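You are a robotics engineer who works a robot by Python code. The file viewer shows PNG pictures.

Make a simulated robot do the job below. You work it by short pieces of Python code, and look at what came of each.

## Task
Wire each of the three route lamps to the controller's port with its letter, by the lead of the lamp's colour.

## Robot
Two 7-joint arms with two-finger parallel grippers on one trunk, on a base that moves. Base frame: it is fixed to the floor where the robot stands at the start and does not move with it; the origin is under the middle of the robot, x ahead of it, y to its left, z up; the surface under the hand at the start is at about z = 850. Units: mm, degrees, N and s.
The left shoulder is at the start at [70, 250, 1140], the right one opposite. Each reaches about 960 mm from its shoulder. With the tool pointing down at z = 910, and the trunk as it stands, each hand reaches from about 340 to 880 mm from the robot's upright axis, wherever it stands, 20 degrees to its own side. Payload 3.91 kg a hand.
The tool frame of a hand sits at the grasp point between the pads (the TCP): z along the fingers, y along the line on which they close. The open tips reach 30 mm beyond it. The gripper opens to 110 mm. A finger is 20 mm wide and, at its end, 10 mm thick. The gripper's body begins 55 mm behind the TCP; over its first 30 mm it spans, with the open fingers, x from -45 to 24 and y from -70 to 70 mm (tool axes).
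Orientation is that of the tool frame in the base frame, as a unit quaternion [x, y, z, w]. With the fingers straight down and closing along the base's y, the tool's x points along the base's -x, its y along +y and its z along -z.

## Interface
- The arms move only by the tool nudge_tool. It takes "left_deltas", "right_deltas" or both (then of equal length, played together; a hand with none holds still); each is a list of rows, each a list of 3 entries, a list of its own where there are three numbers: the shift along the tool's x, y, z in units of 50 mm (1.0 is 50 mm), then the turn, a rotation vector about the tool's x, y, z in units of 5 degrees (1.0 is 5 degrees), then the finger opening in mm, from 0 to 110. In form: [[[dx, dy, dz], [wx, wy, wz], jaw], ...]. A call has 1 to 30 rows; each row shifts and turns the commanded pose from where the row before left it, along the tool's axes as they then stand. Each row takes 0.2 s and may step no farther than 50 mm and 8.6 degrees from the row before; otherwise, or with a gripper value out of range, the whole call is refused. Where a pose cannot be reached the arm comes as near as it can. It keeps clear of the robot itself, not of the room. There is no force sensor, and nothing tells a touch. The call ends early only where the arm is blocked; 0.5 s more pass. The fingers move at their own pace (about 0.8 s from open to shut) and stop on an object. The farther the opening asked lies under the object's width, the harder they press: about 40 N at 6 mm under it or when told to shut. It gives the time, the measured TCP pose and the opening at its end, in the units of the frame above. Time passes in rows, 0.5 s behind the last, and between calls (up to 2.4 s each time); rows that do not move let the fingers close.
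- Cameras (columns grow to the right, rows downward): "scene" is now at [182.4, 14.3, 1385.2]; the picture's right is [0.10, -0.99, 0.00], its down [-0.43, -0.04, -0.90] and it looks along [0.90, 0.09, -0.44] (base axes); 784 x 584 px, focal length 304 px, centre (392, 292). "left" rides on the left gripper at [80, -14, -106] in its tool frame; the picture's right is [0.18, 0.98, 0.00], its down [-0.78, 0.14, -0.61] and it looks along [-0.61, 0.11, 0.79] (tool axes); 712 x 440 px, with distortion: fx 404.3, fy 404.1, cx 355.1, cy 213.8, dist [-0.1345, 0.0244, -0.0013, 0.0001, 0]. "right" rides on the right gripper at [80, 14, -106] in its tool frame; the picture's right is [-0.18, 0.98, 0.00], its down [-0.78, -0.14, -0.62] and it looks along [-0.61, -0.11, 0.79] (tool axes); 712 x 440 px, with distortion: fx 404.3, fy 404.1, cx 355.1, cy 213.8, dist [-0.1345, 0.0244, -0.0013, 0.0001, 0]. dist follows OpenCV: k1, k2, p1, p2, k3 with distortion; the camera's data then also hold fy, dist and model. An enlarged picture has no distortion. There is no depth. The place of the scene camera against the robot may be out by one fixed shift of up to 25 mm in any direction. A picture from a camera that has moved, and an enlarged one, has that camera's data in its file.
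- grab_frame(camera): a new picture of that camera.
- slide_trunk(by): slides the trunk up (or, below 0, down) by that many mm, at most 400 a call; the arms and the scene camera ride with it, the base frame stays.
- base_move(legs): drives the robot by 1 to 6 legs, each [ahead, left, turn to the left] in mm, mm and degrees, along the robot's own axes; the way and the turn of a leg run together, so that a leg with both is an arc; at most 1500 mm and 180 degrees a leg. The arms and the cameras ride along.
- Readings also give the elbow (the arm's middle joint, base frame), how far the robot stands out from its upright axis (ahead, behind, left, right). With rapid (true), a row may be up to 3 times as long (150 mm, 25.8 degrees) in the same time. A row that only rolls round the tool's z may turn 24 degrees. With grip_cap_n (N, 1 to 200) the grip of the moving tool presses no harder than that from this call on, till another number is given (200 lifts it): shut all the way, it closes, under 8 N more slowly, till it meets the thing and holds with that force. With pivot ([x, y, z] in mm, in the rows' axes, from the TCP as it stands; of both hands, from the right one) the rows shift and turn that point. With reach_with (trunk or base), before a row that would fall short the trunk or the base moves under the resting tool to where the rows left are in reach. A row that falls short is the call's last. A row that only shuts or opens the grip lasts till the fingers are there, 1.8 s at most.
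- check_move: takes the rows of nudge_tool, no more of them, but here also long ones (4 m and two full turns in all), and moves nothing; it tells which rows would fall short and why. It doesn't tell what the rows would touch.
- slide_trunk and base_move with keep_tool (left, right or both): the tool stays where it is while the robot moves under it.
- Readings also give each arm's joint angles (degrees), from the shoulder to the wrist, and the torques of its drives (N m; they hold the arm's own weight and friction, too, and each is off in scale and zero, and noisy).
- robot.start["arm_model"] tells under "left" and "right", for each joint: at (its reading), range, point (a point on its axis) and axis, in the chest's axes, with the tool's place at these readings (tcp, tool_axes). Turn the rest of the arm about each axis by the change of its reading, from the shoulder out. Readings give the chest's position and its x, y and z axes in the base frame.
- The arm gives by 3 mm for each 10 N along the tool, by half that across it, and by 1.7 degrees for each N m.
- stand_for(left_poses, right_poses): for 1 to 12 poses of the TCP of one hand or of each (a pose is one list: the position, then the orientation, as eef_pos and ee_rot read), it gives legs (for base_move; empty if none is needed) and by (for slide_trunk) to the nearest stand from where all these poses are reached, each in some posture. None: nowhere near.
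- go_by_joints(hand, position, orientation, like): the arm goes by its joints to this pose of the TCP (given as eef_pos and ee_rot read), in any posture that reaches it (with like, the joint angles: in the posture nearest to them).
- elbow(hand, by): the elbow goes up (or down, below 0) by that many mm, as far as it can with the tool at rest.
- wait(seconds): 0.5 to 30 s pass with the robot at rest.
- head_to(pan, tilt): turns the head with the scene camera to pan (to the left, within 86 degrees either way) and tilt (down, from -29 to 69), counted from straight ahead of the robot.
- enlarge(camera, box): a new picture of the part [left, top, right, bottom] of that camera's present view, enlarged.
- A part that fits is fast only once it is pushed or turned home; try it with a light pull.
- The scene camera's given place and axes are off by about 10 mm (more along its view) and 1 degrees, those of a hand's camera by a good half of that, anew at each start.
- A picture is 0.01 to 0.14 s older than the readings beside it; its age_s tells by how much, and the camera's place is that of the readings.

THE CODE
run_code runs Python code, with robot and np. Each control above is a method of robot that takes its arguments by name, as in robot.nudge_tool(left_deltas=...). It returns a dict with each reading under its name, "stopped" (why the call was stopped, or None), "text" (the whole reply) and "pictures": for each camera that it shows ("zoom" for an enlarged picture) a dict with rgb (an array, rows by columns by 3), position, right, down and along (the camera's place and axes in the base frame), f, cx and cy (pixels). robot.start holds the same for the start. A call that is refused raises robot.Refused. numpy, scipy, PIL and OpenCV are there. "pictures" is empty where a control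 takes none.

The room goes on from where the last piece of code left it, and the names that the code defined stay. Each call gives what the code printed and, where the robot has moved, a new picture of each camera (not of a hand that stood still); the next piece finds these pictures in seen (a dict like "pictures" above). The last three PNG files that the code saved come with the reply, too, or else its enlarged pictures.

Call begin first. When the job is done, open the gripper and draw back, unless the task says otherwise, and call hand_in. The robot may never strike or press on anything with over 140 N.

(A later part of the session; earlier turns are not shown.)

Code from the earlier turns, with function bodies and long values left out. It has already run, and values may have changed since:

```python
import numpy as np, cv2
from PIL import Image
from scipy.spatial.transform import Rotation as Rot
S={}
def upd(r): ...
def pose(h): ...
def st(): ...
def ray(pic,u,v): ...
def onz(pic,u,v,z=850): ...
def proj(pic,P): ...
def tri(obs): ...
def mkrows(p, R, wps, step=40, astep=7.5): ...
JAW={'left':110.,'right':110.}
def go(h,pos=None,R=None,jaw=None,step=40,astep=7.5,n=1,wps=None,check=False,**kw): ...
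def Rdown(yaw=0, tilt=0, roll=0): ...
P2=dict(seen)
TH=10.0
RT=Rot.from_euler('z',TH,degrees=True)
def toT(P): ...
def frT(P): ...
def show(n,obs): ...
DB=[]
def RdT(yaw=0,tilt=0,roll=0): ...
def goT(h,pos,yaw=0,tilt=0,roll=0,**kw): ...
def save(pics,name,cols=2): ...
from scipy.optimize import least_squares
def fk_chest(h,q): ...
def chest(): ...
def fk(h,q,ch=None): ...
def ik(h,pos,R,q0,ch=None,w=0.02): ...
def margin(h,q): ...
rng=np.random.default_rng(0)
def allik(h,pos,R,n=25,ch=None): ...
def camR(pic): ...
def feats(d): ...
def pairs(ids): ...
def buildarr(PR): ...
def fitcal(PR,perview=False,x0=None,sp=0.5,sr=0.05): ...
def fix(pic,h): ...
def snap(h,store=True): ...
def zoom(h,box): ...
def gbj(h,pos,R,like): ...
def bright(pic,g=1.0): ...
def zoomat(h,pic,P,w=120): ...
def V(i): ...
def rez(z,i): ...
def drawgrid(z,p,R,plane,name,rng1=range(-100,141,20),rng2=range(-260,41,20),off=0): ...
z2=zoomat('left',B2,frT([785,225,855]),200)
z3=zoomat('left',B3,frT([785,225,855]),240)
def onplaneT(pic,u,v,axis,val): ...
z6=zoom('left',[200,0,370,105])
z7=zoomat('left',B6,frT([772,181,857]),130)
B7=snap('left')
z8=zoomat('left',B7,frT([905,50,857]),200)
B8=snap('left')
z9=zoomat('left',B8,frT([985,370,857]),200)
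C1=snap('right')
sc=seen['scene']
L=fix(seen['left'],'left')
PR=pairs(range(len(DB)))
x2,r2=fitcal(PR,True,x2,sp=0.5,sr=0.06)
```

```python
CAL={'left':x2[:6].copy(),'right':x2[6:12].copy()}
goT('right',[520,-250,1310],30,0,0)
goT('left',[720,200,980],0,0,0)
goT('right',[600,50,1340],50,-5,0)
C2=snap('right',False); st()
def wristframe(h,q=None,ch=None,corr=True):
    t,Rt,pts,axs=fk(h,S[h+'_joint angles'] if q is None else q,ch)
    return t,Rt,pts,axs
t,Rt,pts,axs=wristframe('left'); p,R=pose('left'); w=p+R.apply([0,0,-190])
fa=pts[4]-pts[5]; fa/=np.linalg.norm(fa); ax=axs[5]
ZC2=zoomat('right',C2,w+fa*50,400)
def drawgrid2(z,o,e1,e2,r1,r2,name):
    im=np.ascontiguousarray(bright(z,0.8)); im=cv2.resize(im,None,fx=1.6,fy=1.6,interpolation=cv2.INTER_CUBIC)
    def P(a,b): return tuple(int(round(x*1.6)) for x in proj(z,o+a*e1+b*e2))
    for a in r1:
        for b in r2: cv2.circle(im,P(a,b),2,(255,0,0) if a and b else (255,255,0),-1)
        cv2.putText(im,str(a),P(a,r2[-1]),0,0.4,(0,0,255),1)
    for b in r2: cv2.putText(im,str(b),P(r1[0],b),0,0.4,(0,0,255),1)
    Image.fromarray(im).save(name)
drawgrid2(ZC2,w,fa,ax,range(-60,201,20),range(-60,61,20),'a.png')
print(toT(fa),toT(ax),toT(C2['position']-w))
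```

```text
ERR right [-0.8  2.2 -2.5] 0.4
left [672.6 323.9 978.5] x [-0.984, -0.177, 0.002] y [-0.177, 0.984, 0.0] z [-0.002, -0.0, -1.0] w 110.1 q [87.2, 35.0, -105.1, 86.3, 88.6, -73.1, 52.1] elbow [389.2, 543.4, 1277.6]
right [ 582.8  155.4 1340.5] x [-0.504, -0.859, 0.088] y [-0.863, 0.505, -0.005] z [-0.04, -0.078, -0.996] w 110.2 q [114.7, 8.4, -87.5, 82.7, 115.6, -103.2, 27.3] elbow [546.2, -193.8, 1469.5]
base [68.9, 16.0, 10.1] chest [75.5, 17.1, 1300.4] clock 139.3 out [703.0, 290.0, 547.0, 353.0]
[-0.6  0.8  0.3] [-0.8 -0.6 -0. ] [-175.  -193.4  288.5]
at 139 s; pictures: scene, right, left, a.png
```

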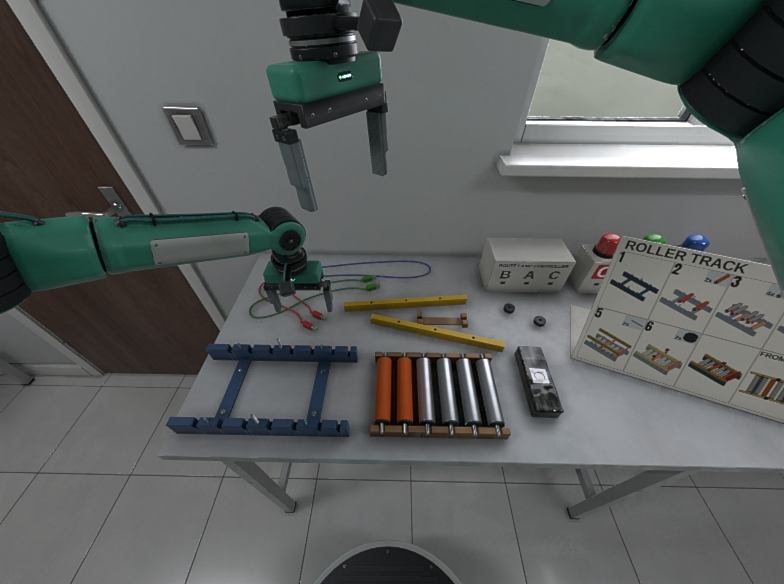

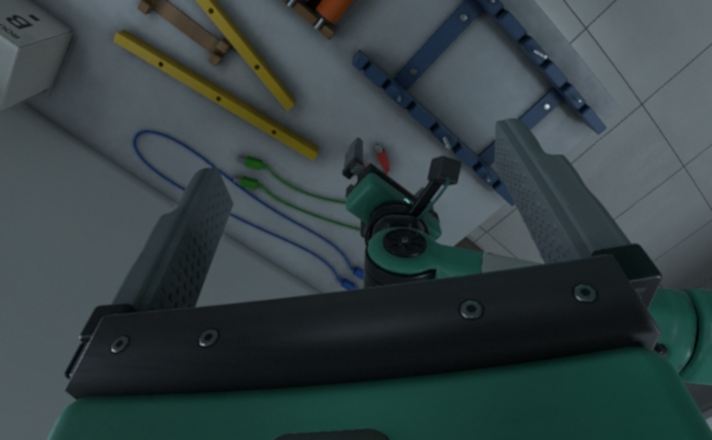

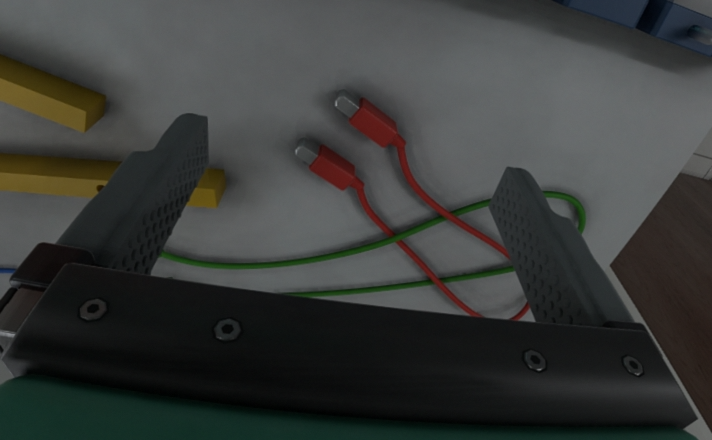

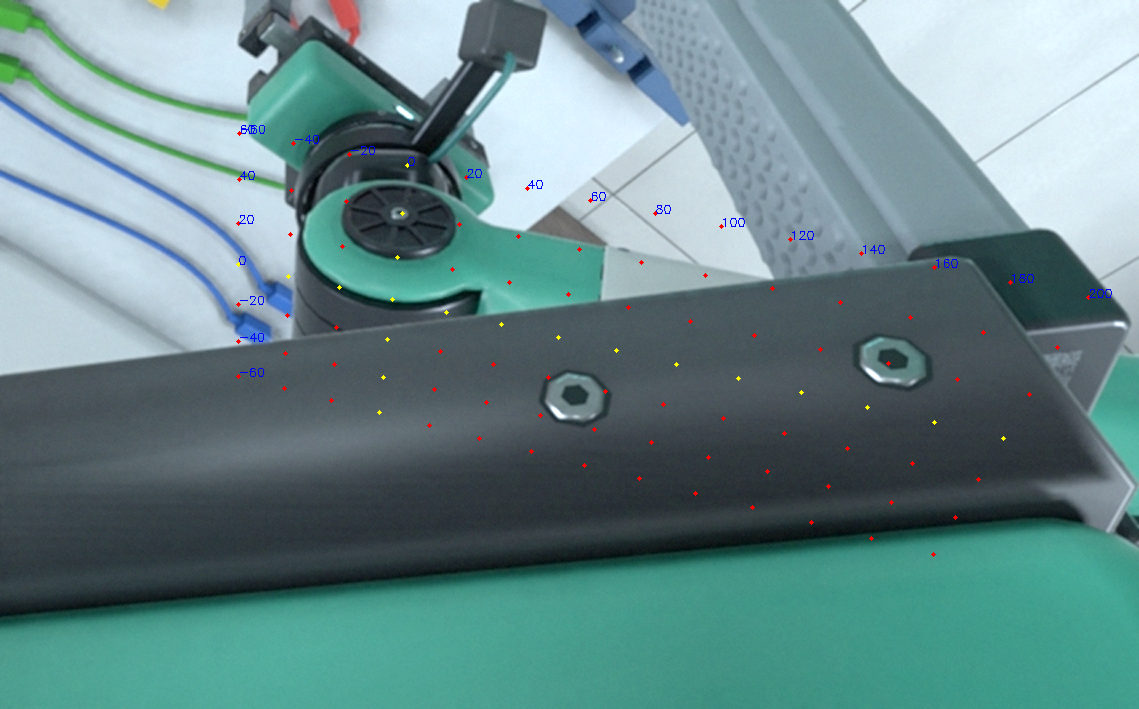

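```python
from scipy import ndimage as ndi
from scipy.spatial import ConvexHull
def projN(pic,P):
    q=(np.asarray(P,float)-pic['position'])@camR(pic)
    x,y=q[:,0]/q[:,2],q[:,1]/q[:,2]
    if pic.get('dist') is not None:
        k1,k2,p1,p2,k3=pic['dist']; r2=x*x+y*y
        s=1+k1*r2+k2*r2*r2+k3*r2**3
        x,y=x*s+2*p1*x*y+p2*(r2+2*x*x), y*s+p1*(r2+2*y*y)+2*p2*x*y
    return np.c_[pic['f']*x+pic['cx'],pic.get('fy',pic['f'])*y+pic['cy']]
def cmask(pic,col):
    a=ndi.gaussian_filter(pic['rgb'].astype(float),(1,1,0)); i='rgb'.index(col[0])
    o=np.delete(a,i,2)
    if col=='blue': s=(a[...,2]-a[...,0])/(a[...,2]+8)
    else: s=(a[...,i]-o.max(2))/(a[...,i]+8)
    return s>(0.33 if col=='blue' else 0.25)
def sdf(m): return ndi.distance_transform_edt(~m)-ndi.distance_transform_edt(m)
_s=rng.normal(size=(60,3));_s/=np.linalg.norm(_s,axis=1)[:,None]
_i=np.arange(80)+.5;_ph=np.arccos(1-2*_i/80);_th=np.pi*(1+5**.5)*_i
SPH=np.c_[np.cos(_th)*np.sin(_ph),np.sin(_th)*np.sin(_ph),np.cos(_ph)]
SG=np.array([[a,b,c] for a in(-1,1) for b in(-1,1) for c in(-1,1)],float)
# plug frame: origin body centre, x toward the nose, y wide, z thin
def outline(pic,c,Rp,dims,r=1.2,n=120):
    C=(SG*(np.array(dims)/2-r))@Rp.T+c
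    uv=projN(pic,C); dep=(C-pic['position'])@pic['along']; rp=r*pic['f']/dep
    an=np.linspace(0,2*np.pi,32,endpoint=False)
    pts=(uv[:,None,:]+rp[:,None,None]*np.c_[np.cos(an),np.sin(an)][None]).reshape(-1,2)
    H=pts[ConvexHull(pts).vertices]
    k=np.argmin(H[:,0]+0.37*H[:,1]); H=np.roll(H,-k,0); H=np.r_[H,H[:1]]
    s=np.r_[0,np.cumsum(np.linalg.norm(np.diff(H,axis=0),axis=1))]; t=np.linspace(0,s[-1],n,endpoint=False)
    return np.c_[np.interp(t,s,H[:,0]),np.interp(t,s,H[:,1])]
def silres(pic,D,c,Rp,dims):
    uv=outline(pic,c,Rp,dims)
    r=ndi.map_coordinates(D,[uv[:,1]-.5,uv[:,0]-.5],order=1,mode='nearest')
    H,W=D.shape; r[(uv[:,0]<2)|(uv[:,1]<2)|(uv[:,0]>W-2)|(uv[:,1]>H-2)]=0
    return r*((c-pic['position'])@pic['along'])/pic['f']
def Rplug(yaw,roll,pitch=0): return Rot.from_euler('ZYX',[yaw+TH,-pitch,roll],degrees=True).as_matrix()
def plugwire(c,Rp,dims,nose=(11,12,8)):
    E=[]
    def box(cc,d):
        P=(SG*np.array(d)/2+cc)@Rp.T+c
        for i in range(8):
            for j in range(i):
                if abs(SG[i]-SG[j]).sum()==2: E.append((P[i],P[j]))
    box(np.zeros(3),dims); box(np.array([dims[0]/2+nose[0]/2,0,0]),nose)
    return E
def drawE(pic,E,im=None,col=(255,255,0)):
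    im=np.ascontiguousarray(bright(pic)) if im is None else im
    for a,b in E:
        uv=projN(pic,[a,b]); cv2.line(im,tuple(((uv[0]-.5)*8).astype(int)),tuple(((uv[1]-.5)*8).astype(int)),col,1,cv2.LINE_AA,3)
    return im
print([ (i,d['h']) for i,d in enumerate(DB)][20:])
zs=[rez(z2,22),rez(z3,23),rez(z7,26),rez(z6,25),V(25),V(26)]
Ds=[sdf(cmask(z,'red')) for z in zs]
c1=onz(zs[3],365,190,858); c2=onz(zs[0],185,170,858); print(toT(c1),toT(c2))
def f(x):
    out=[]
    for k,(z,D) in enumerate(zip(zs,Ds)):
        if k in(1,3,4,5): out.append(silres(z,D,x[0:3],Rplug(x[3],90),x[8:11]))
        if k in(0,1,2,4,5): out.append(silres(z,D,x[4:7],Rplug(x[7],90),x[8:11]))
    return np.concatenate(out)
x=np.r_[c1,-125,c2,-125,24,16,12]
for fs in(1.5,.4): x=least_squares(f,x,loss='cauchy',f_scale=fs,diff_step=None,x_scale=1).x
print(toT(x[:3]),x[3],toT(x[4:7]),x[7],x[8:],np.median(abs(f(x))))
E=plugwire(x[:3],Rplug(x[3],90),x[8:11])+plugwire(x[4:7],Rplug(x[7],90),x[8:11])
save([drawE(z,E) for z in zs[:4]],'a.png')
```

```text
[(20, 'left'), (21, 'left'), (22, 'left'), (23, 'left'), (24, 'left'), (25, 'left'), (26, 'left'), (27, 'left'), (28, 'left'), (29, 'right')]
[741.7 215.  858. ] [779.  196.8 858. ]
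[742.3 216.4 858.6] -118.14401272277584 [778.1 197.5 859.6] -117.54338327897916 [27.7 15.6 13.9] 0.2636825671749219
at 139 s; pictures: a.png
```

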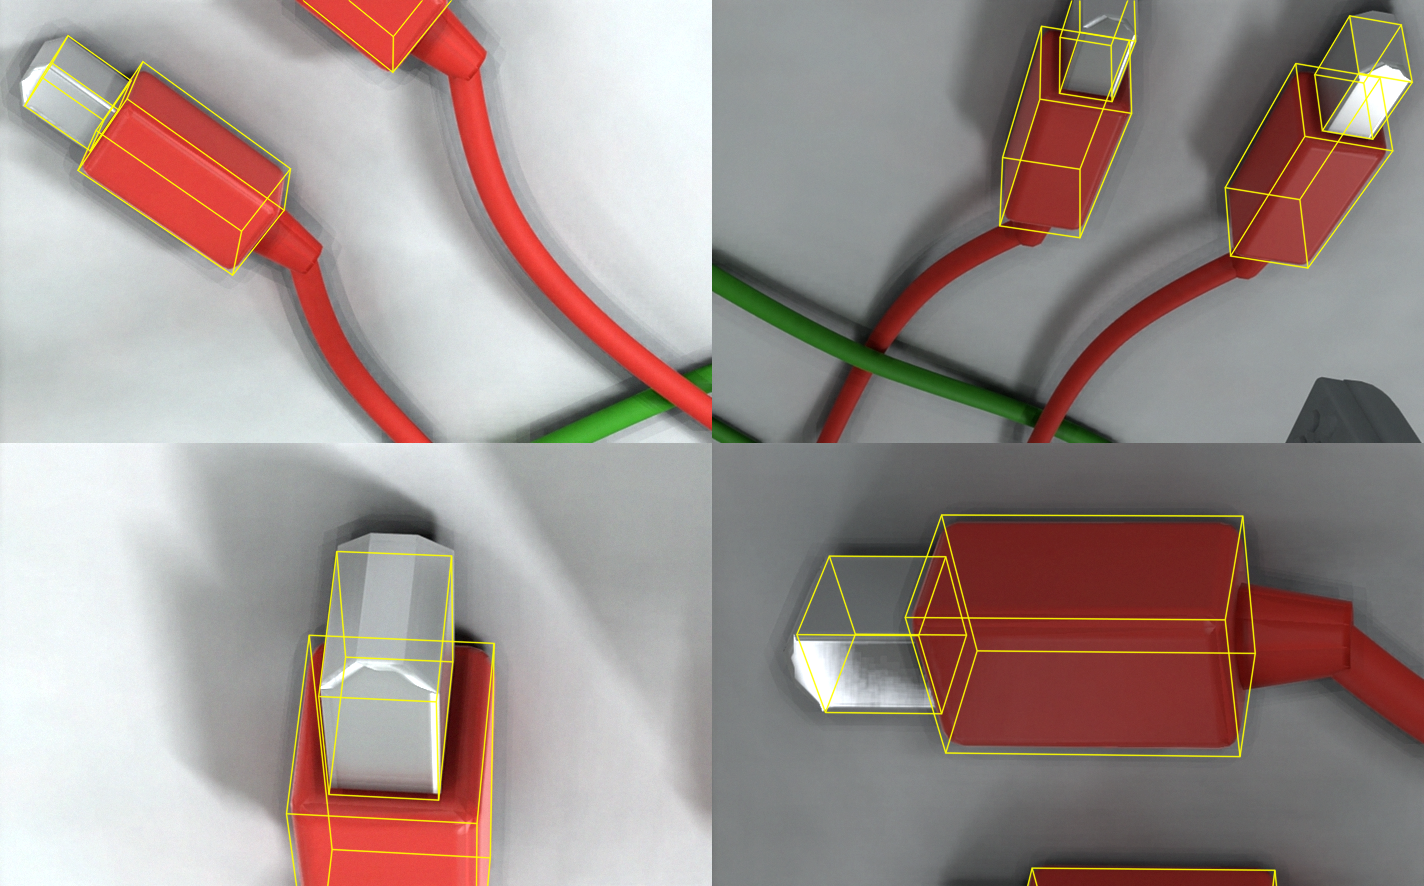

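```python
DIM=np.array([27.3,16,13.2])
NOM={}
for h in('left','right'):
    ds=[d for i,d in enumerate(DB) if d['h']==h and i>=16] if h=='left' else [d for d in DB if d['h']==h]
    o=np.array([d['R'].inv().apply(d['pic']['position']-d['p']) for d in ds]); Rm=Rot.from_matrix([d['R'].as_matrix().T@camR(d['pic']) for d in ds]).mean()
    print(h,o.mean(0),o.std(0),np.round(Rm.as_matrix().T,4).tolist())
    NOM[h]=(np.array([80,-14 if h=='left' else 14,-106.]),Rm.as_matrix())
def intool(pic,h):
    # the same picture, with the camera placed in the tool frame
    o,R0=NOM[h]; c=CAL[h]; R=R0@Rot.from_rotvec(np.radians(c[3:])).as_matrix()
    q=dict(pic); q['position']=o+R0@c[:3]; q['right'],q['down'],q['along']=R.T
    return q
def fingerE(w):
    E=[]
    for s in(-1,1):
        for x in(-10,10):
            E.append((np.array([x,s*w/2,-20]),np.array([x,s*w/2,30])))
        E.append((np.array([10,s*(w/2+10),0]),np.array([10,s*(w/2+10),30])))
        E.append((np.array([-10,s*w/2,30]),np.array([10,s*w/2,30])))
        E.append((np.array([10,s*(w/2+10),30]),np.array([10,s*w/2,30])))
    return E
goT('right',[560,-150,1250],0,0,0,jaw=20)
goT('left',[720,200,1000],0,0,0,jaw=20)
ims=[];FZ={}
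for h in('left','right'):
    upd(robot.wait(seconds=1)); z=zoom(h,[255,100,455,224]); FZ[h]=z
    ims.append(drawE(intool(z,h),fingerE(S[h+'_width']),im=np.ascontiguousarray(bright(z,0.6))))
    print(S[h+'_width'])
save(ims,'a.png',1)
```

```text
left [  79.6  -14.3 -105.3] [0.7 0.7 0.7] [[0.1789, 0.9839, 0.0007], [-0.7751, 0.1413, -0.6158], [-0.606, 0.1096, 0.7879]]
right [  79.8   15.5 -106.4] [0.6 1.  0.6] [[-0.1786, 0.9839, -0.0001], [-0.776, -0.1409, -0.6148], [-0.6049, -0.1097, 0.7887]]
20.5
19.9
at 144 s; pictures: scene, right, left, a.png
```

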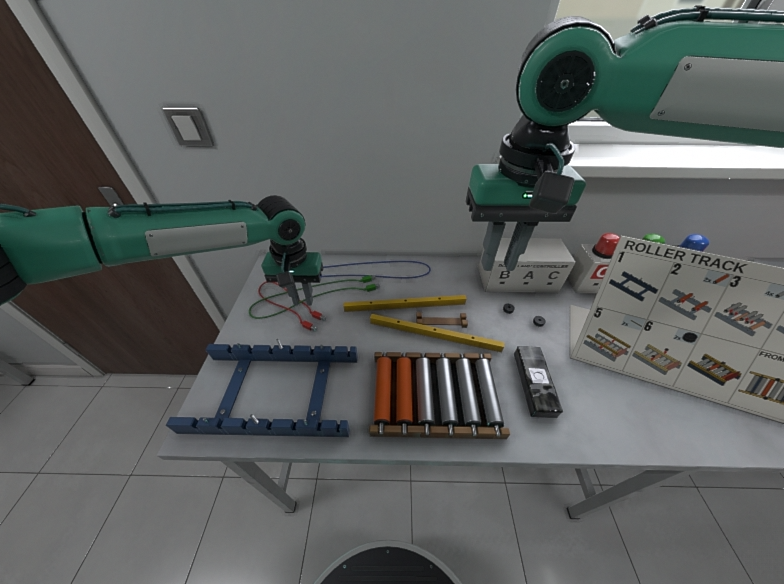

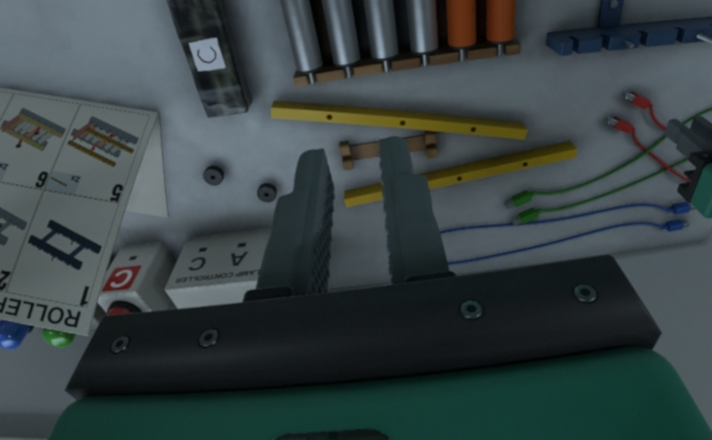

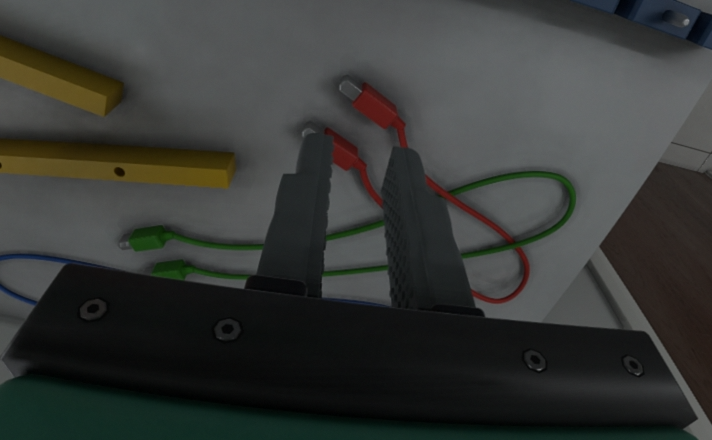

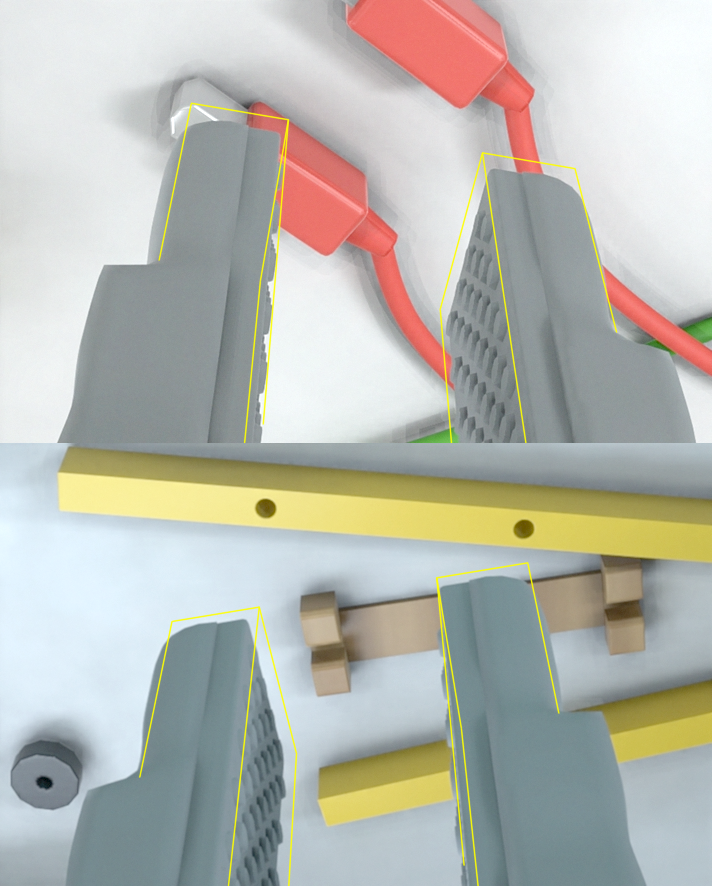

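```python
class Abort(Exception): pass
def go(h,pos=None,R=None,jaw=None,step=40,astep=7.5,n=1,wps=None,check=True,**kw):
    p0,R0=pose(h)
    if wps is None:
        wps=[(p0 if pos is None else pos,R0 if R is None else R,JAW[h] if jaw is None else jaw,n)]
    rows=mkrows(p0,R0,wps,step,astep)
    for i in range(0,len(rows),30):
        if check:
            t=robot.check_move(**{h+'_deltas':rows[i:i+30]})['text']
            if 'every row is in reach' not in t: raise Abort(h+': '+t)
        r=upd(robot.nudge_tool(**{h+'_deltas':rows[i:i+30]},**kw))
        JAW[h]=rows[i:i+30][-1][2]
        if r.get('stopped'): raise Abort(r['stopped'])
    p,Rn=pose(h)
    e=np.linalg.norm(p-wps[-1][0]); ea=np.degrees((Rn.inv()*wps[-1][1]).magnitude())
    if e>4 or ea>1.5: print('ERR',h,p-wps[-1][0],round(ea,1))
    if e>15 or ea>5: raise Abort('fell short')
    return r
def baseT():
    b=S['robot x, y, heading']; return toT([b[0],b[1],0])[:2],b[2]
def base_to(u,v,**kw):
    b=S['robot x, y, heading']; d=frT([u,v,0])-np.array([b[0],b[1],0])
    d=Rot.from_euler('z',-b[2],degrees=True).apply(d)
    r=upd(robot.base_move(legs=[[float(d[0]),float(d[1]),0]],**kw)); print('base',baseT())
def stT():
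    for h in('left','right'):
        p,R=pose(h); e=(RT.inv()*R*Rot.from_quat([0,1,0,0]).inv()).as_euler('ZXY',degrees=True)
        print(h,toT(p),'yaw,tilt,roll',np.array([e[0],-e[2],e[1]]),'w',S[h+'_width'],'q',S[h+'_joint angles'],'elbow',toT(S[h+'_elbow']))
    print('base',baseT(),'chest z',S['chest position'][2],'clock',S['clock'])
goT('left',[700,230,1100],0,0,0,jaw=60)
base_to(190,130)
goT('left',[900,370,980],0,5,0)
E1=snap('left'); ZE1=zoomat('left',E1,frT([990,372,858]),200)
goT('left',[955,350,950],75,0,0)
E2=snap('left'); ZE2=zoomat('left',E2,frT([990,372,858]),220)
stT()
save([bright(ZE1),bright(ZE2)],'a.png')
```

```text
base (array([192.8, 128.7]), 10.1)
left [954.4 349.3 950.4] yaw,tilt,roll [74.9  0.2  0. ] w 60.4 q [81.8, 23.0, -100.5, 53.5, 91.8, -74.4, 105.9] elbow [ 634.1  516.6 1245.2]
right [ 681.3  -27.  1249.6] yaw,tilt,roll [-0.   0.2  0.1] w 19.9 q [115.0, 41.7, -97.2, 115.2, 110.5, -90.7, 72.3] elbow [ 547.4 -373.6 1429.7]
base (array([192.7, 128.6]), 10.0) chest z 1299.6 clock 153.4
at 153 s; pictures: scene, right, left, a.png
```

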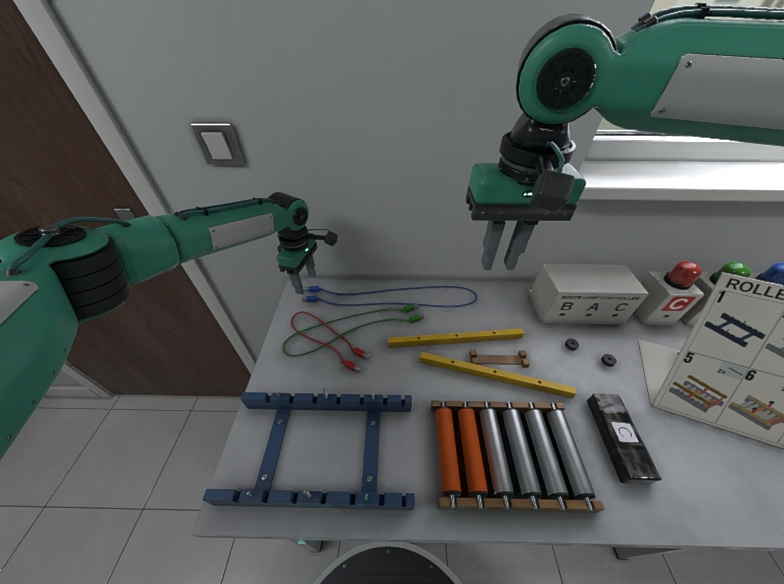

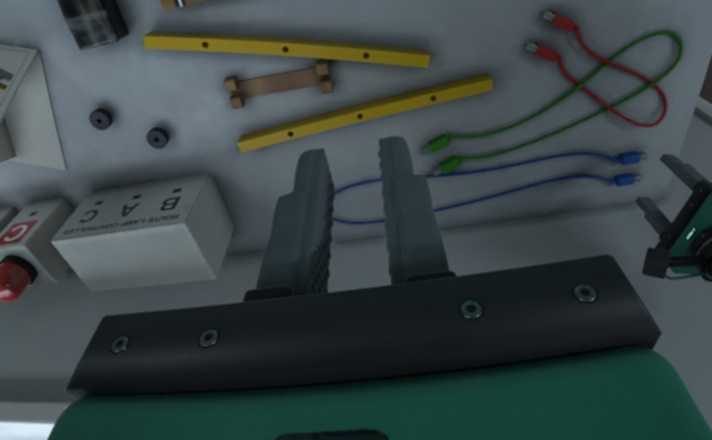

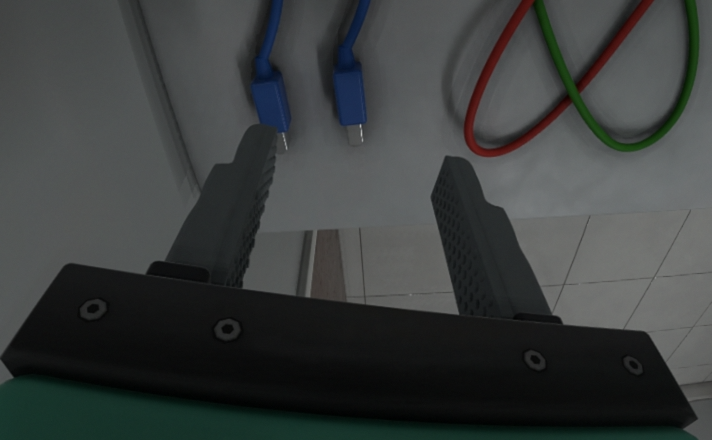

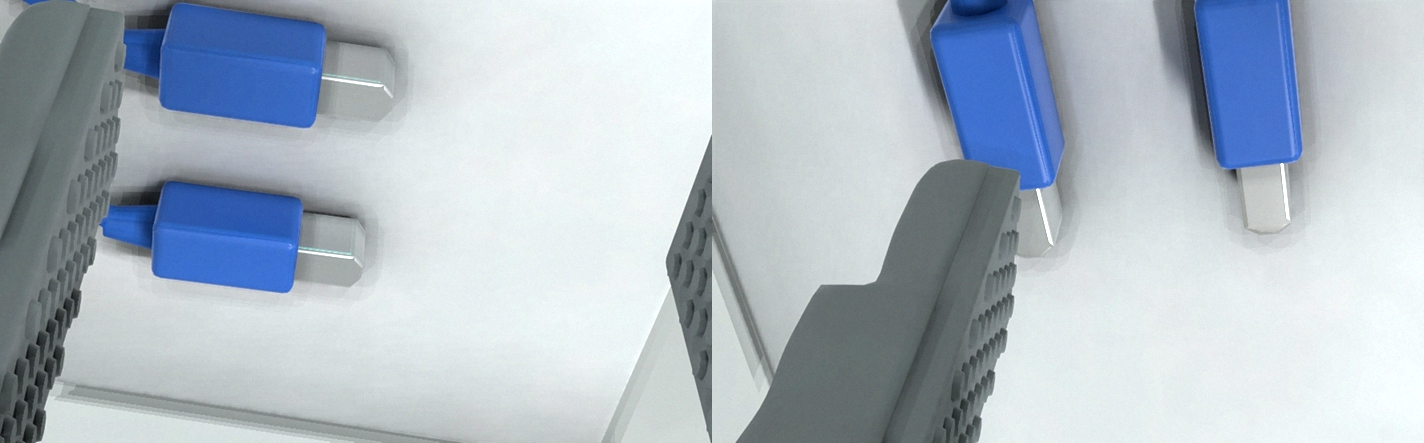

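```python
def fitplug(pics,col,c0,yaw0,roll=90,freez=True,verbose=True,freeroll=False):
    Ds=[sdf(cmask(z,col)) for z in pics]
    def un(x):
        c=np.array([x[0],x[1],x[2] if freez else c0[2]])
        return c,Rplug(x[3],x[4] if freeroll else roll,x[5] if freeroll else 0)
    def f(x):
        c,Rp=un(x)
        return np.concatenate([silres(z,D,c,Rp,DIM) for z,D in zip(pics,Ds)])
    best=None
    for dy in(-8,0,8):
        x=np.r_[c0,yaw0+dy,roll,0]
        for fs in(2,.8,.3): s=least_squares(f,x,loss='cauchy',f_scale=fs,x_scale=1); x=s.x
        if best is None or s.cost<best.cost: best=s
    x=best.x; c,Rp=un(x)
    if verbose: print(col,toT(c),'yaw',round(x[3],1),'roll,pitch',x[4:],'med',round(np.median(abs(f(x))),2))
    return c,x[3],Rp
def showfit(pics,fits,name='a.png'):
    E=sum([plugwire(c,Rp,DIM,(13,12,8)) for c,_,Rp in fits],[])
    save([drawE(z,E) for z in pics],name)
b1=fitplug([ZE1,ZE2,E2],'blue',onz(ZE1,243,65,859),90)
b2=fitplug([ZE1,ZE2],'blue',onz(ZE1,228,237,859),90)
showfit([ZE1,ZE2],[b1,b2])
print('wall',toT(onz(ZE1,70,385)),toT(onz(ZE1,450,440)),toT(onz(E2,150,60)),toT(onz(E2,190,180)))
```

```text
blue [890.5 831.1 850.5] yaw 1337.8 roll,pitch [90.  0.] med 0.0
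blue [912.4 266.5 998. ] yaw -1262.9 roll,pitch [90.  0.] med 0.0
wall [1055.8  316.   850. ] [1056.6  404.2  850. ] [1058.6  320.2  850. ] [1060.4  394.1  850. ]
at 153 s; pictures: a.png
```

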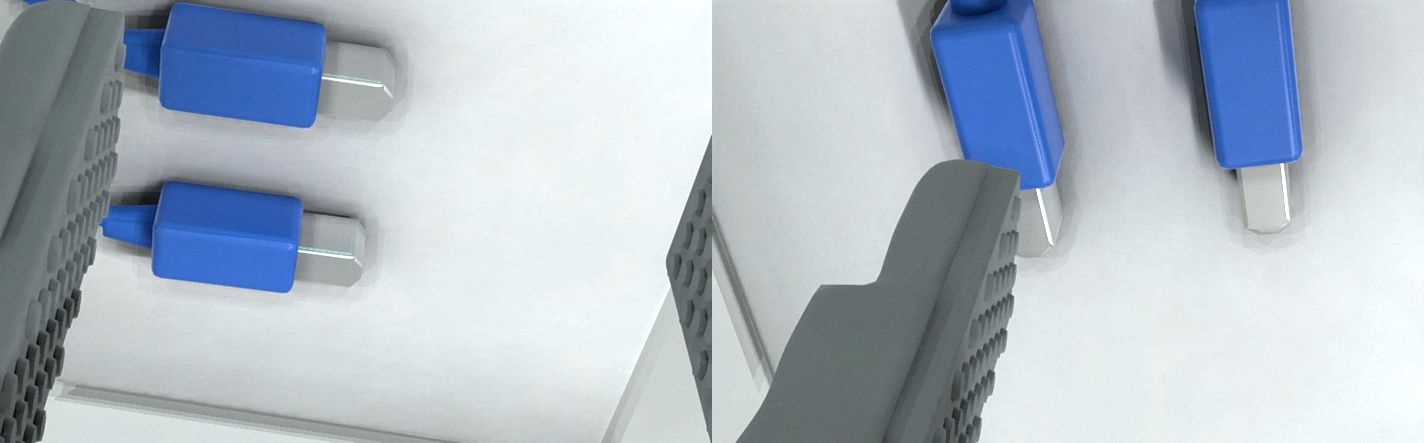

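```python
def fitplug(pics,col,c0,yaw0,roll=90,freez=True,verbose=True,freeroll=False):
    Ds=[sdf(cmask(z,col)) for z in pics]
    def un(x):
        c=c0+np.array([x[0],x[1],x[2] if freez else 0])
        return c,Rplug(yaw0+x[3]*4,roll+(x[4]*4 if freeroll else 0),x[5]*4 if freeroll else 0)
    def f(x):
        c,Rp=un(x)
        return np.r_[np.concatenate([silres(z,D,c,Rp,DIM) for z,D in zip(pics,Ds)]),x*0.02]
    best=None
    for dy in(-2,0.01,2):
        x=np.r_[.3,.3,.3,dy,0.01,0.01]
        for fs in(2,.8,.3): s=least_squares(f,x,loss='cauchy',f_scale=fs,x_scale=1,bounds=(-10,10),diff_step=None); x=s.x
        if best is None or s.cost<best.cost: best=s
    x=best.x; c,Rp=un(x)
    if verbose: print(col,toT(c),'yaw',round(yaw0+4*x[3],1),'droll,pitch',4*x[4:],'med',round(np.median(abs(f(x))),2))
    return c,yaw0+4*x[3],Rp
b1=fitplug([ZE1,ZE2,E2],'blue',onz(ZE1,243,65,859),90)
b2=fitplug([ZE1,ZE2],'blue',onz(ZE1,228,237,859),90)
showfit([ZE1,ZE2],[b1,b2])
```

```text
blue [957.7 345.6 859.1] yaw 92.1 droll,pitch [0. 0.] med 0.3
blue [997.8 346.9 858.8] yaw 92.6 droll,pitch [0. 0.] med 0.2
at 153 s; pictures: a.png
```

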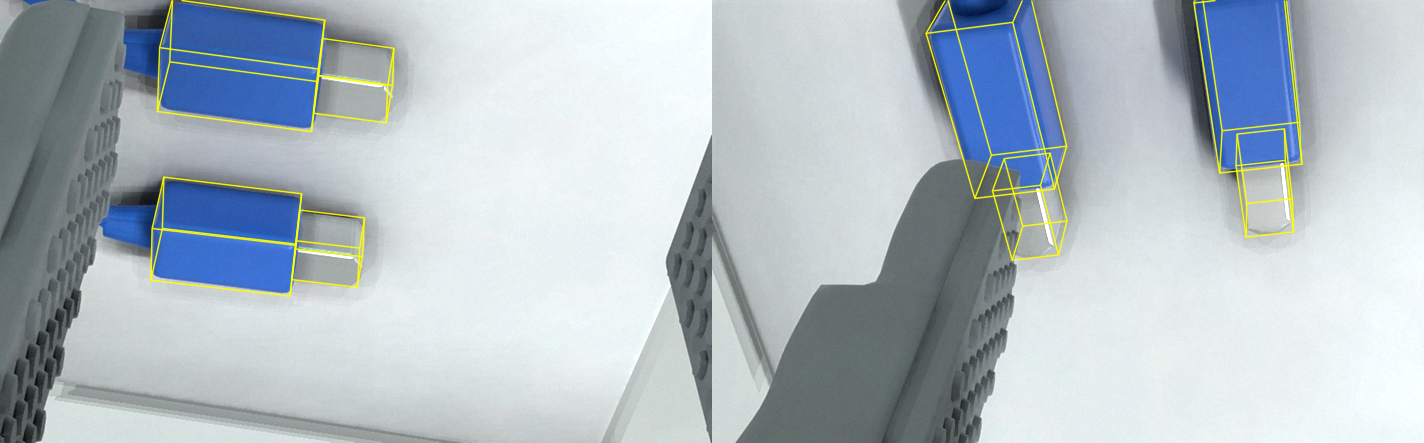

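```python
ZT=851.0
def at(P,R,off): return np.array(P,float)-R.apply(off)
def settle(h,pos,R,n=2,tol=1.0,**kw):
    go(h,pos,R,**kw)
    for i in range(n):
        p,Rn=pose(h)
        if np.linalg.norm(p-pos)<tol and np.degrees((Rn.inv()*R).magnitude())<0.4: break
        go(h,pos,R,check=False)
    return pose(h)[0]-pos
def grip(h,jaw,n=1,**kw):
    JAW[h]=jaw
    r=upd(robot.nudge_tool(**{h+'_deltas':[[[0,0,0],[0,0,0],float(jaw)]]*n},**kw)); return S[h+'_width']
def handzoom(h,w=220,cx=350,cy=150):
    hh=w*440/712; return zoom(h,[cx-w/2,cy-hh/2,cx+w/2,cy+hh/2])
c,yaw,_=b1; c=c.copy(); c[2]=859
R=RdT(yaw,0,0); off=np.array([0,0,32.0])
go('left',at(c+[0,0,35],R,off),R,jaw=28)
print(settle('left',at(c,R,off),R,step=12))
snap('left',False); za=handzoom('left')
print(grip('left',0,2))
p,Rn=pose('left'); print('plug in tool',Rn.inv().apply(c-p))
zb=handzoom('left')
go('left',at(c+[0,0,25],R,off),R,step=12)
zc=handzoom('left')
save([bright(za),bright(zb),bright(zc)],'a.png'); stT()
```

```text
[ 1.2 -0.2 -0.4]
12.7
plug in tool [ 0.1  1.  31.9]
left [957.9 344.7 914.9] yaw,tilt,roll [92.   0.1  0.1] w 12.7 q [79.4, 20.7, -102.0, 49.2, 92.6, -71.3, 121.2] elbow [ 634.9  499.5 1224.5]
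right [ 682.4  -26.8 1249.9] yaw,tilt,roll [-0.   0.2  0.1] w 19.9 q [115.0, 41.7, -97.1, 115.2, 110.6, -90.8, 72.3] elbow [ 546.1 -373.2 1430. ]
base (array([192.7, 128.6]), 10.0) chest z 1300.4 clock 159.1
at 159 s; pictures: scene, left, a.png
```

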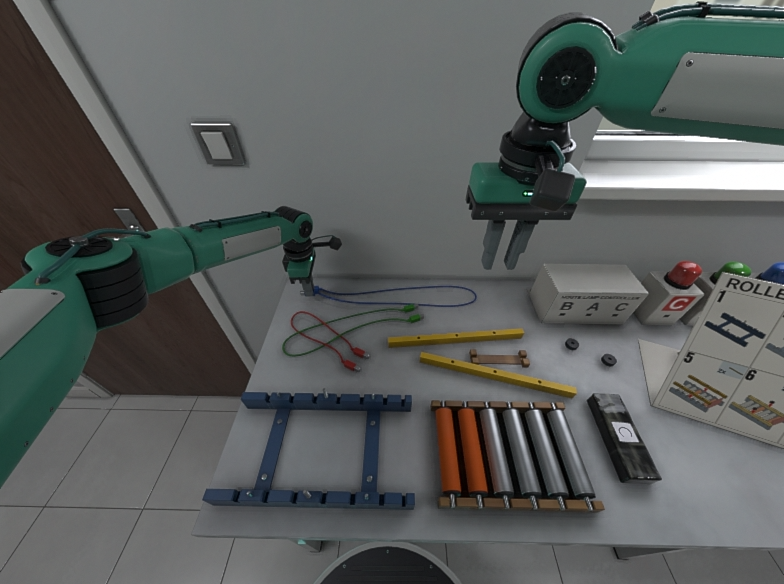

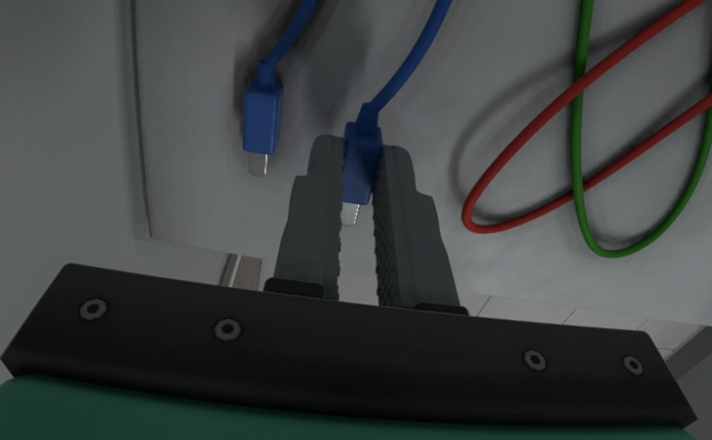

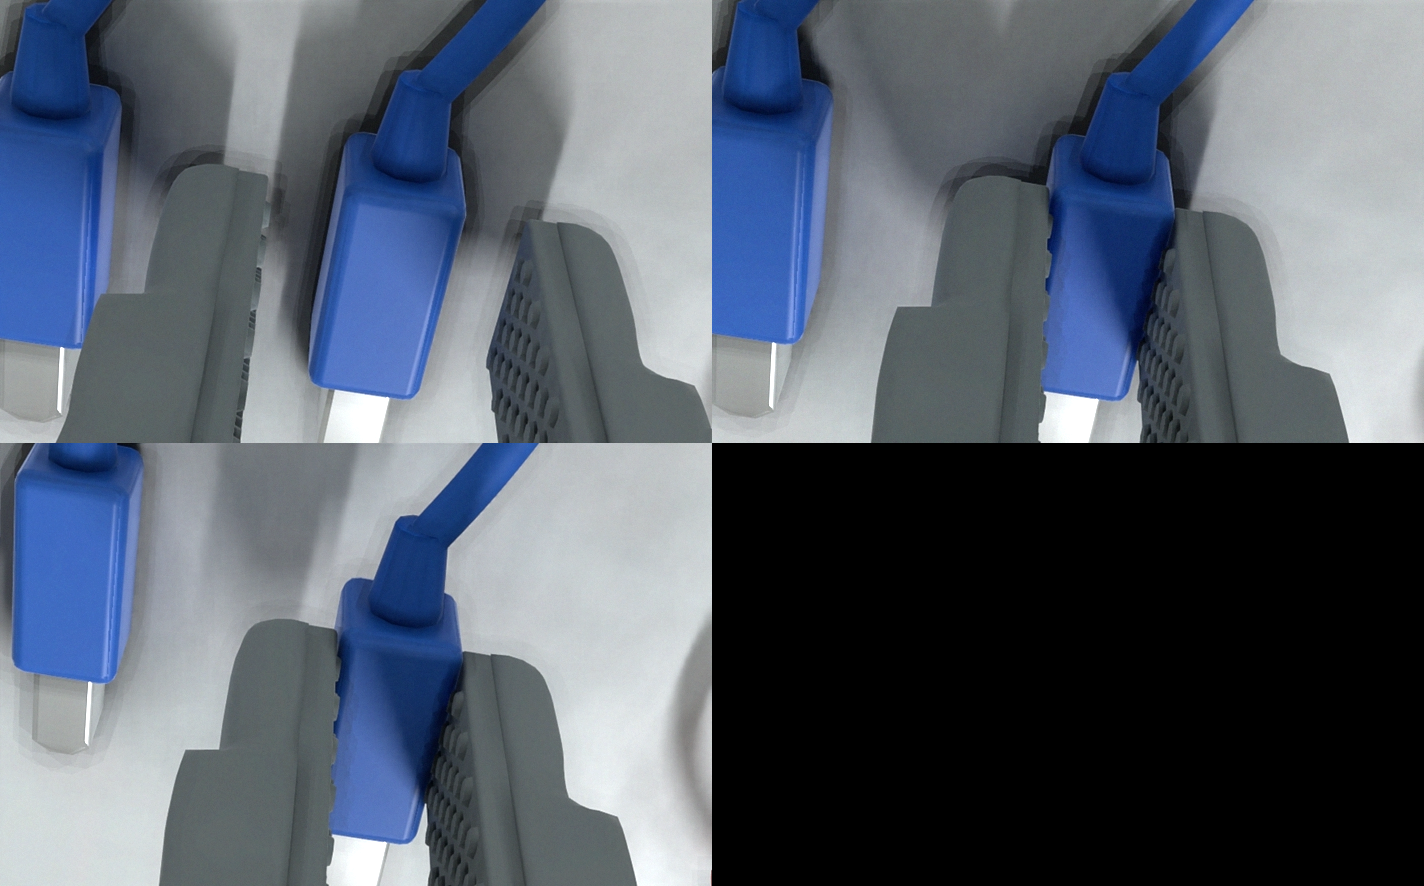

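```python
def arc(P0,P1,y0,y1,r0,r1,off,jaw,n=6,t0=0,t1=0):
    w=[]
    for k in range(1,n+1):
        s=k/n; R=RdT(y0+(y1-y0)*s,t0+(t1-t0)*s,r0+(r1-r0)*s)
        w.append((at(P0+(P1-P0)*s,R,off),R,jaw))
    return w
Pt=frT([955,255,860.2])
go('left',wps=arc(c+[0,0,25],Pt+[0,0,25],yaw,90,0,-48,off,0,n=8))
R=RdT(90,0,-48)
print(settle('left',at(Pt+[0,0,5],R,off),R,step=8))
snap('left',False); za=handzoom('left',260)
zs_=zoom('scene',[250,220,420,347])
save([bright(za),bright(zs_)],'a.png'); stT()
```

```text
[-2.2 -0.2  0.6]
left [929.1 255.2 887.5] yaw,tilt,roll [ 89.9   0.1 -47.8] w 12.7 q [57.7, 27.5, -83.7, 82.4, 14.8, -57.0, 166.0] elbow [ 571.9  545.6 1106.9]
right [ 682.3  -26.8 1249.8] yaw,tilt,roll [-0.   0.2  0.1] w 19.9 q [115.0, 41.6, -97.1, 115.0, 110.7, -90.9, 72.2] elbow [ 546.9 -375.6 1425.8]
base (array([192.7, 128.6]), 10.0) chest z 1297.7 clock 164.1
at 164 s; pictures: scene, left, a.png
```

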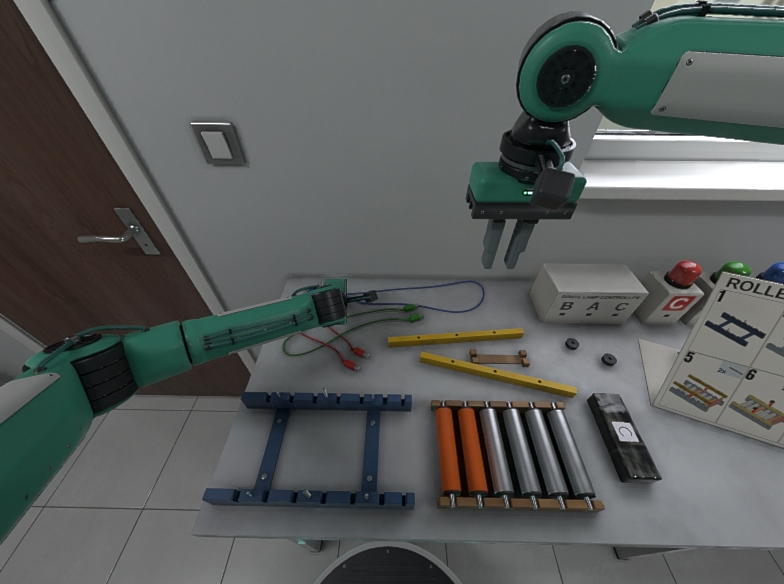

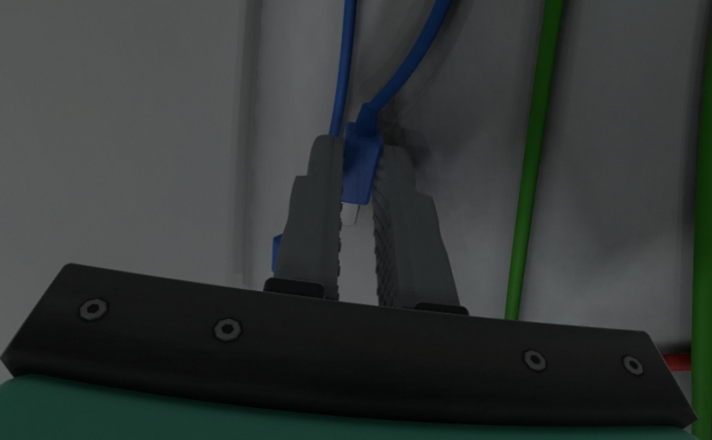

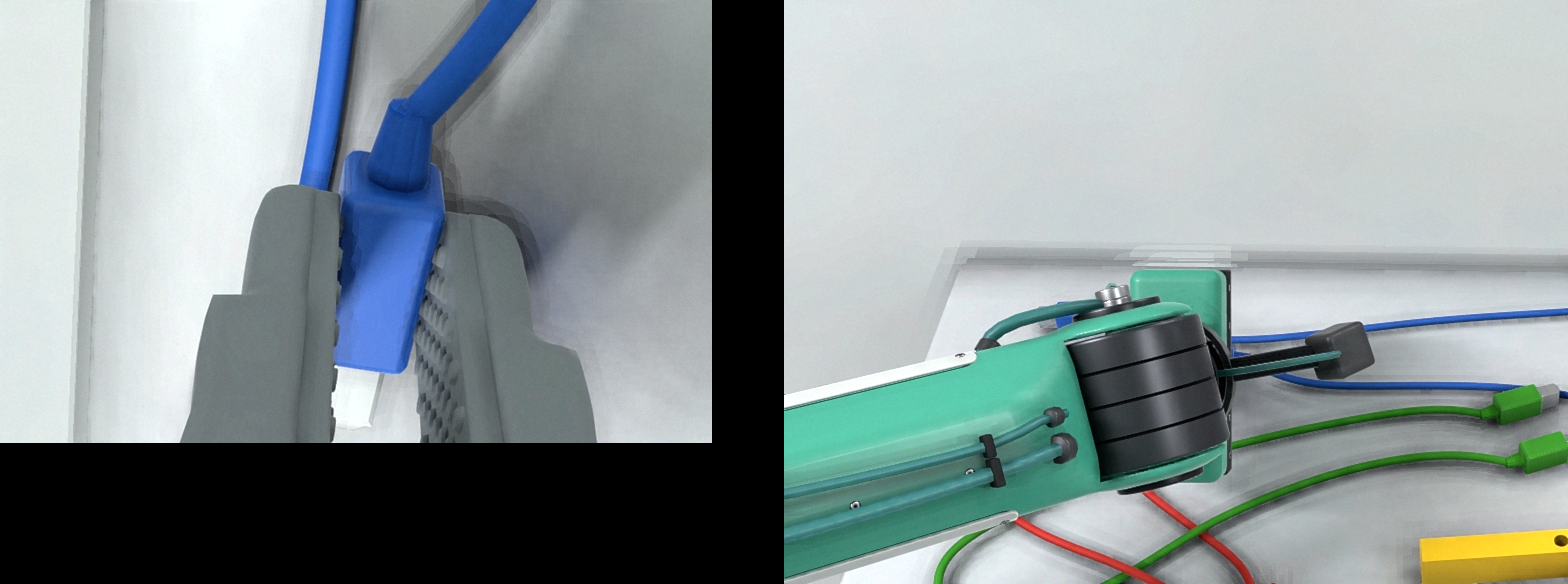

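```python
p,Rn=pose('left'); tgt=at(Pt,R,off)
go('left',p+np.array([0,0,tgt[2]-p[2]]),R,step=3)
print(pose('left')[0]-tgt)
za=handzoom('left',260)
print(grip('left',17,2))
zb=handzoom('left',260)
p,Rn=pose('left'); lean=frT([-1,0,0])
go('left',p+lean*14+[0,0,7],R,step=4)
zc=handzoom('left',260)
go('left',p+lean*25+[0,0,50],R,step=20)
zd=handzoom('left',300,cy=100)
save([bright(za),bright(zb),bright(zc),bright(zd)],'a.png'); stT()
```

```text
[-1.   0.2  0.8]
16.1
left [906.2 254.9 933. ] yaw,tilt,roll [ 89.9  -0.  -48. ] w 16.6 q [45.8, 27.1, -62.8, 91.7, 10.8, -66.5, 151.3] elbow [ 529.   544.1 1052.2]
right [ 679.9  -26.5 1250. ] yaw,tilt,roll [-0.   0.2  0.1] w 19.9 q [115.0, 41.6, -97.1, 115.0, 110.6, -90.8, 72.2] elbow [ 543.3 -373.3 1428.3]
base (array([192.7, 128.6]), 10.0) chest z 1298.7 clock 168.3
at 168 s; pictures: scene, left, a.png
```

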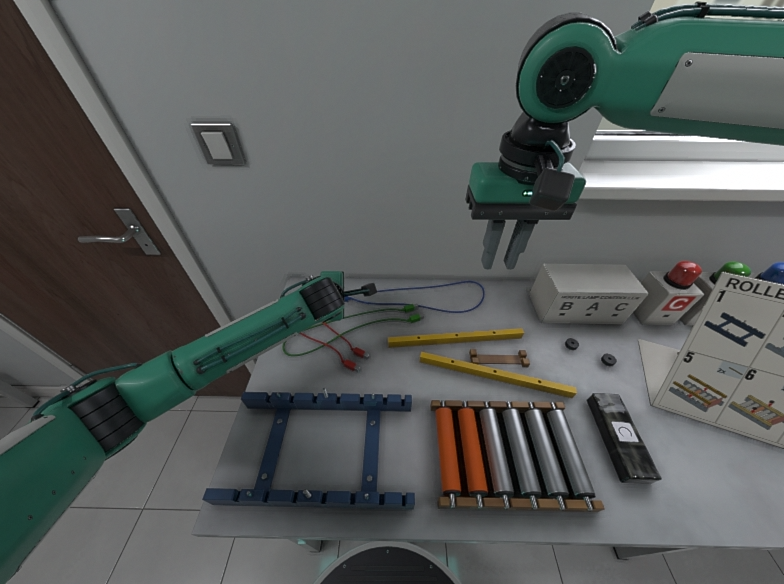

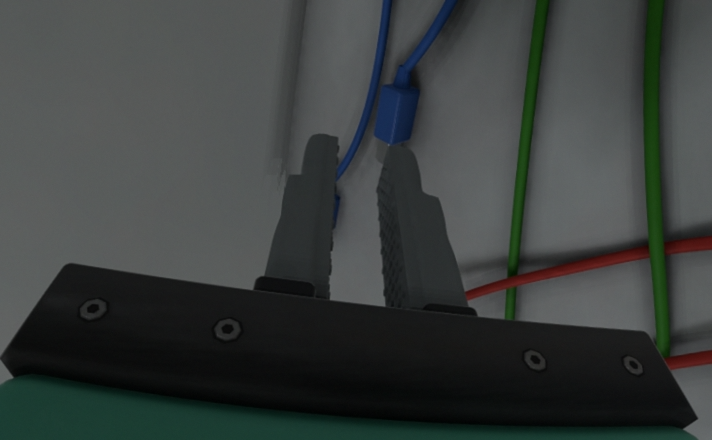

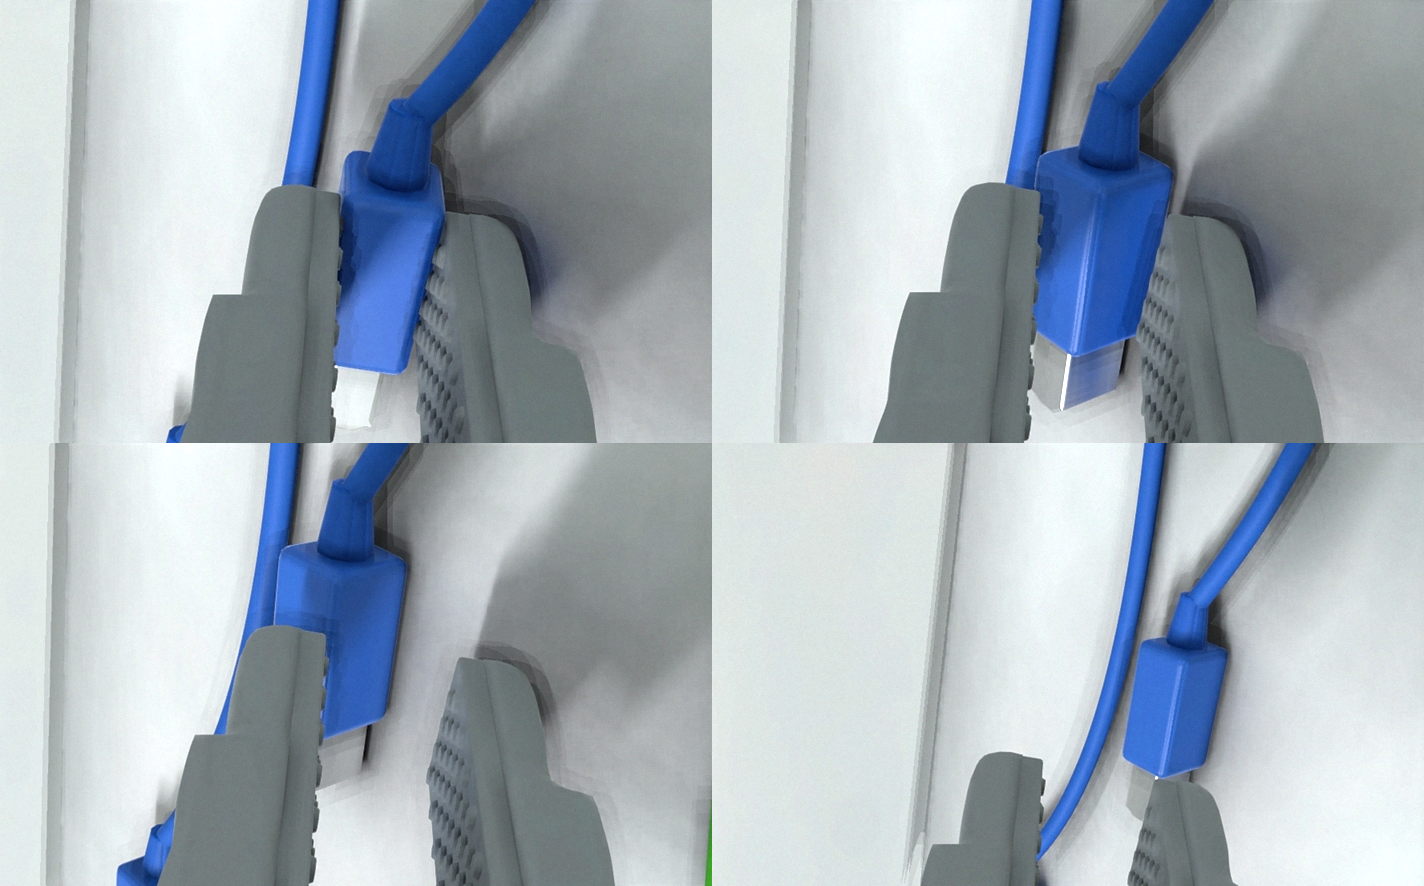

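```python
p,Rn=pose('left')
go('left',p+[0,0,50],Rn)
goT('left',[930,270,1000],70,0,0,jaw=60)
stT()
if S['left_elbow'][2]<1220: upd(robot.elbow(hand='left',by=float(1260-S['left_elbow'][2])))
goT('left',[950,270,960],80,-15,0)
E1=snap('left'); 
stT()
```

```text
left [ 931.1  268.4 1001. ] yaw,tilt,roll [70.  -0.2  0.3] w 60.0 q [66.3, 16.8, -59.7, 62.0, 59.1, -98.0, 106.9] elbow [ 621.3  476.1 1151.2]
right [ 680.8  -27.  1249.2] yaw,tilt,roll [0.1 0.2 0.1] w 19.9 q [115.0, 41.7, -97.2, 115.2, 110.5, -90.7, 72.3] elbow [ 543.3 -373.3 1428.3]
base (array([192.7, 128.6]), 10.1) chest z 1299.6 clock 171.0
left [949.2 270.3 958.3] yaw,tilt,roll [ 80.  -15.    0.2] w 60.0 q [78.8, 20.3, -92.5, 52.0, 100.1, -73.1, 108.8] elbow [ 639.3  496.1 1223. ]
right [ 680.5  -25.9 1249.7] yaw,tilt,roll [-0.   0.2  0.1] w 19.9 q [115.2, 41.6, -97.0, 115.0, 110.8, -91.0, 72.3] elbow [ 543.4 -373.1 1429. ]
base (array([192.7, 128.6]), 10.1) chest z 1297.0 clock 174.1
at 174 s; pictures: scene, left
```

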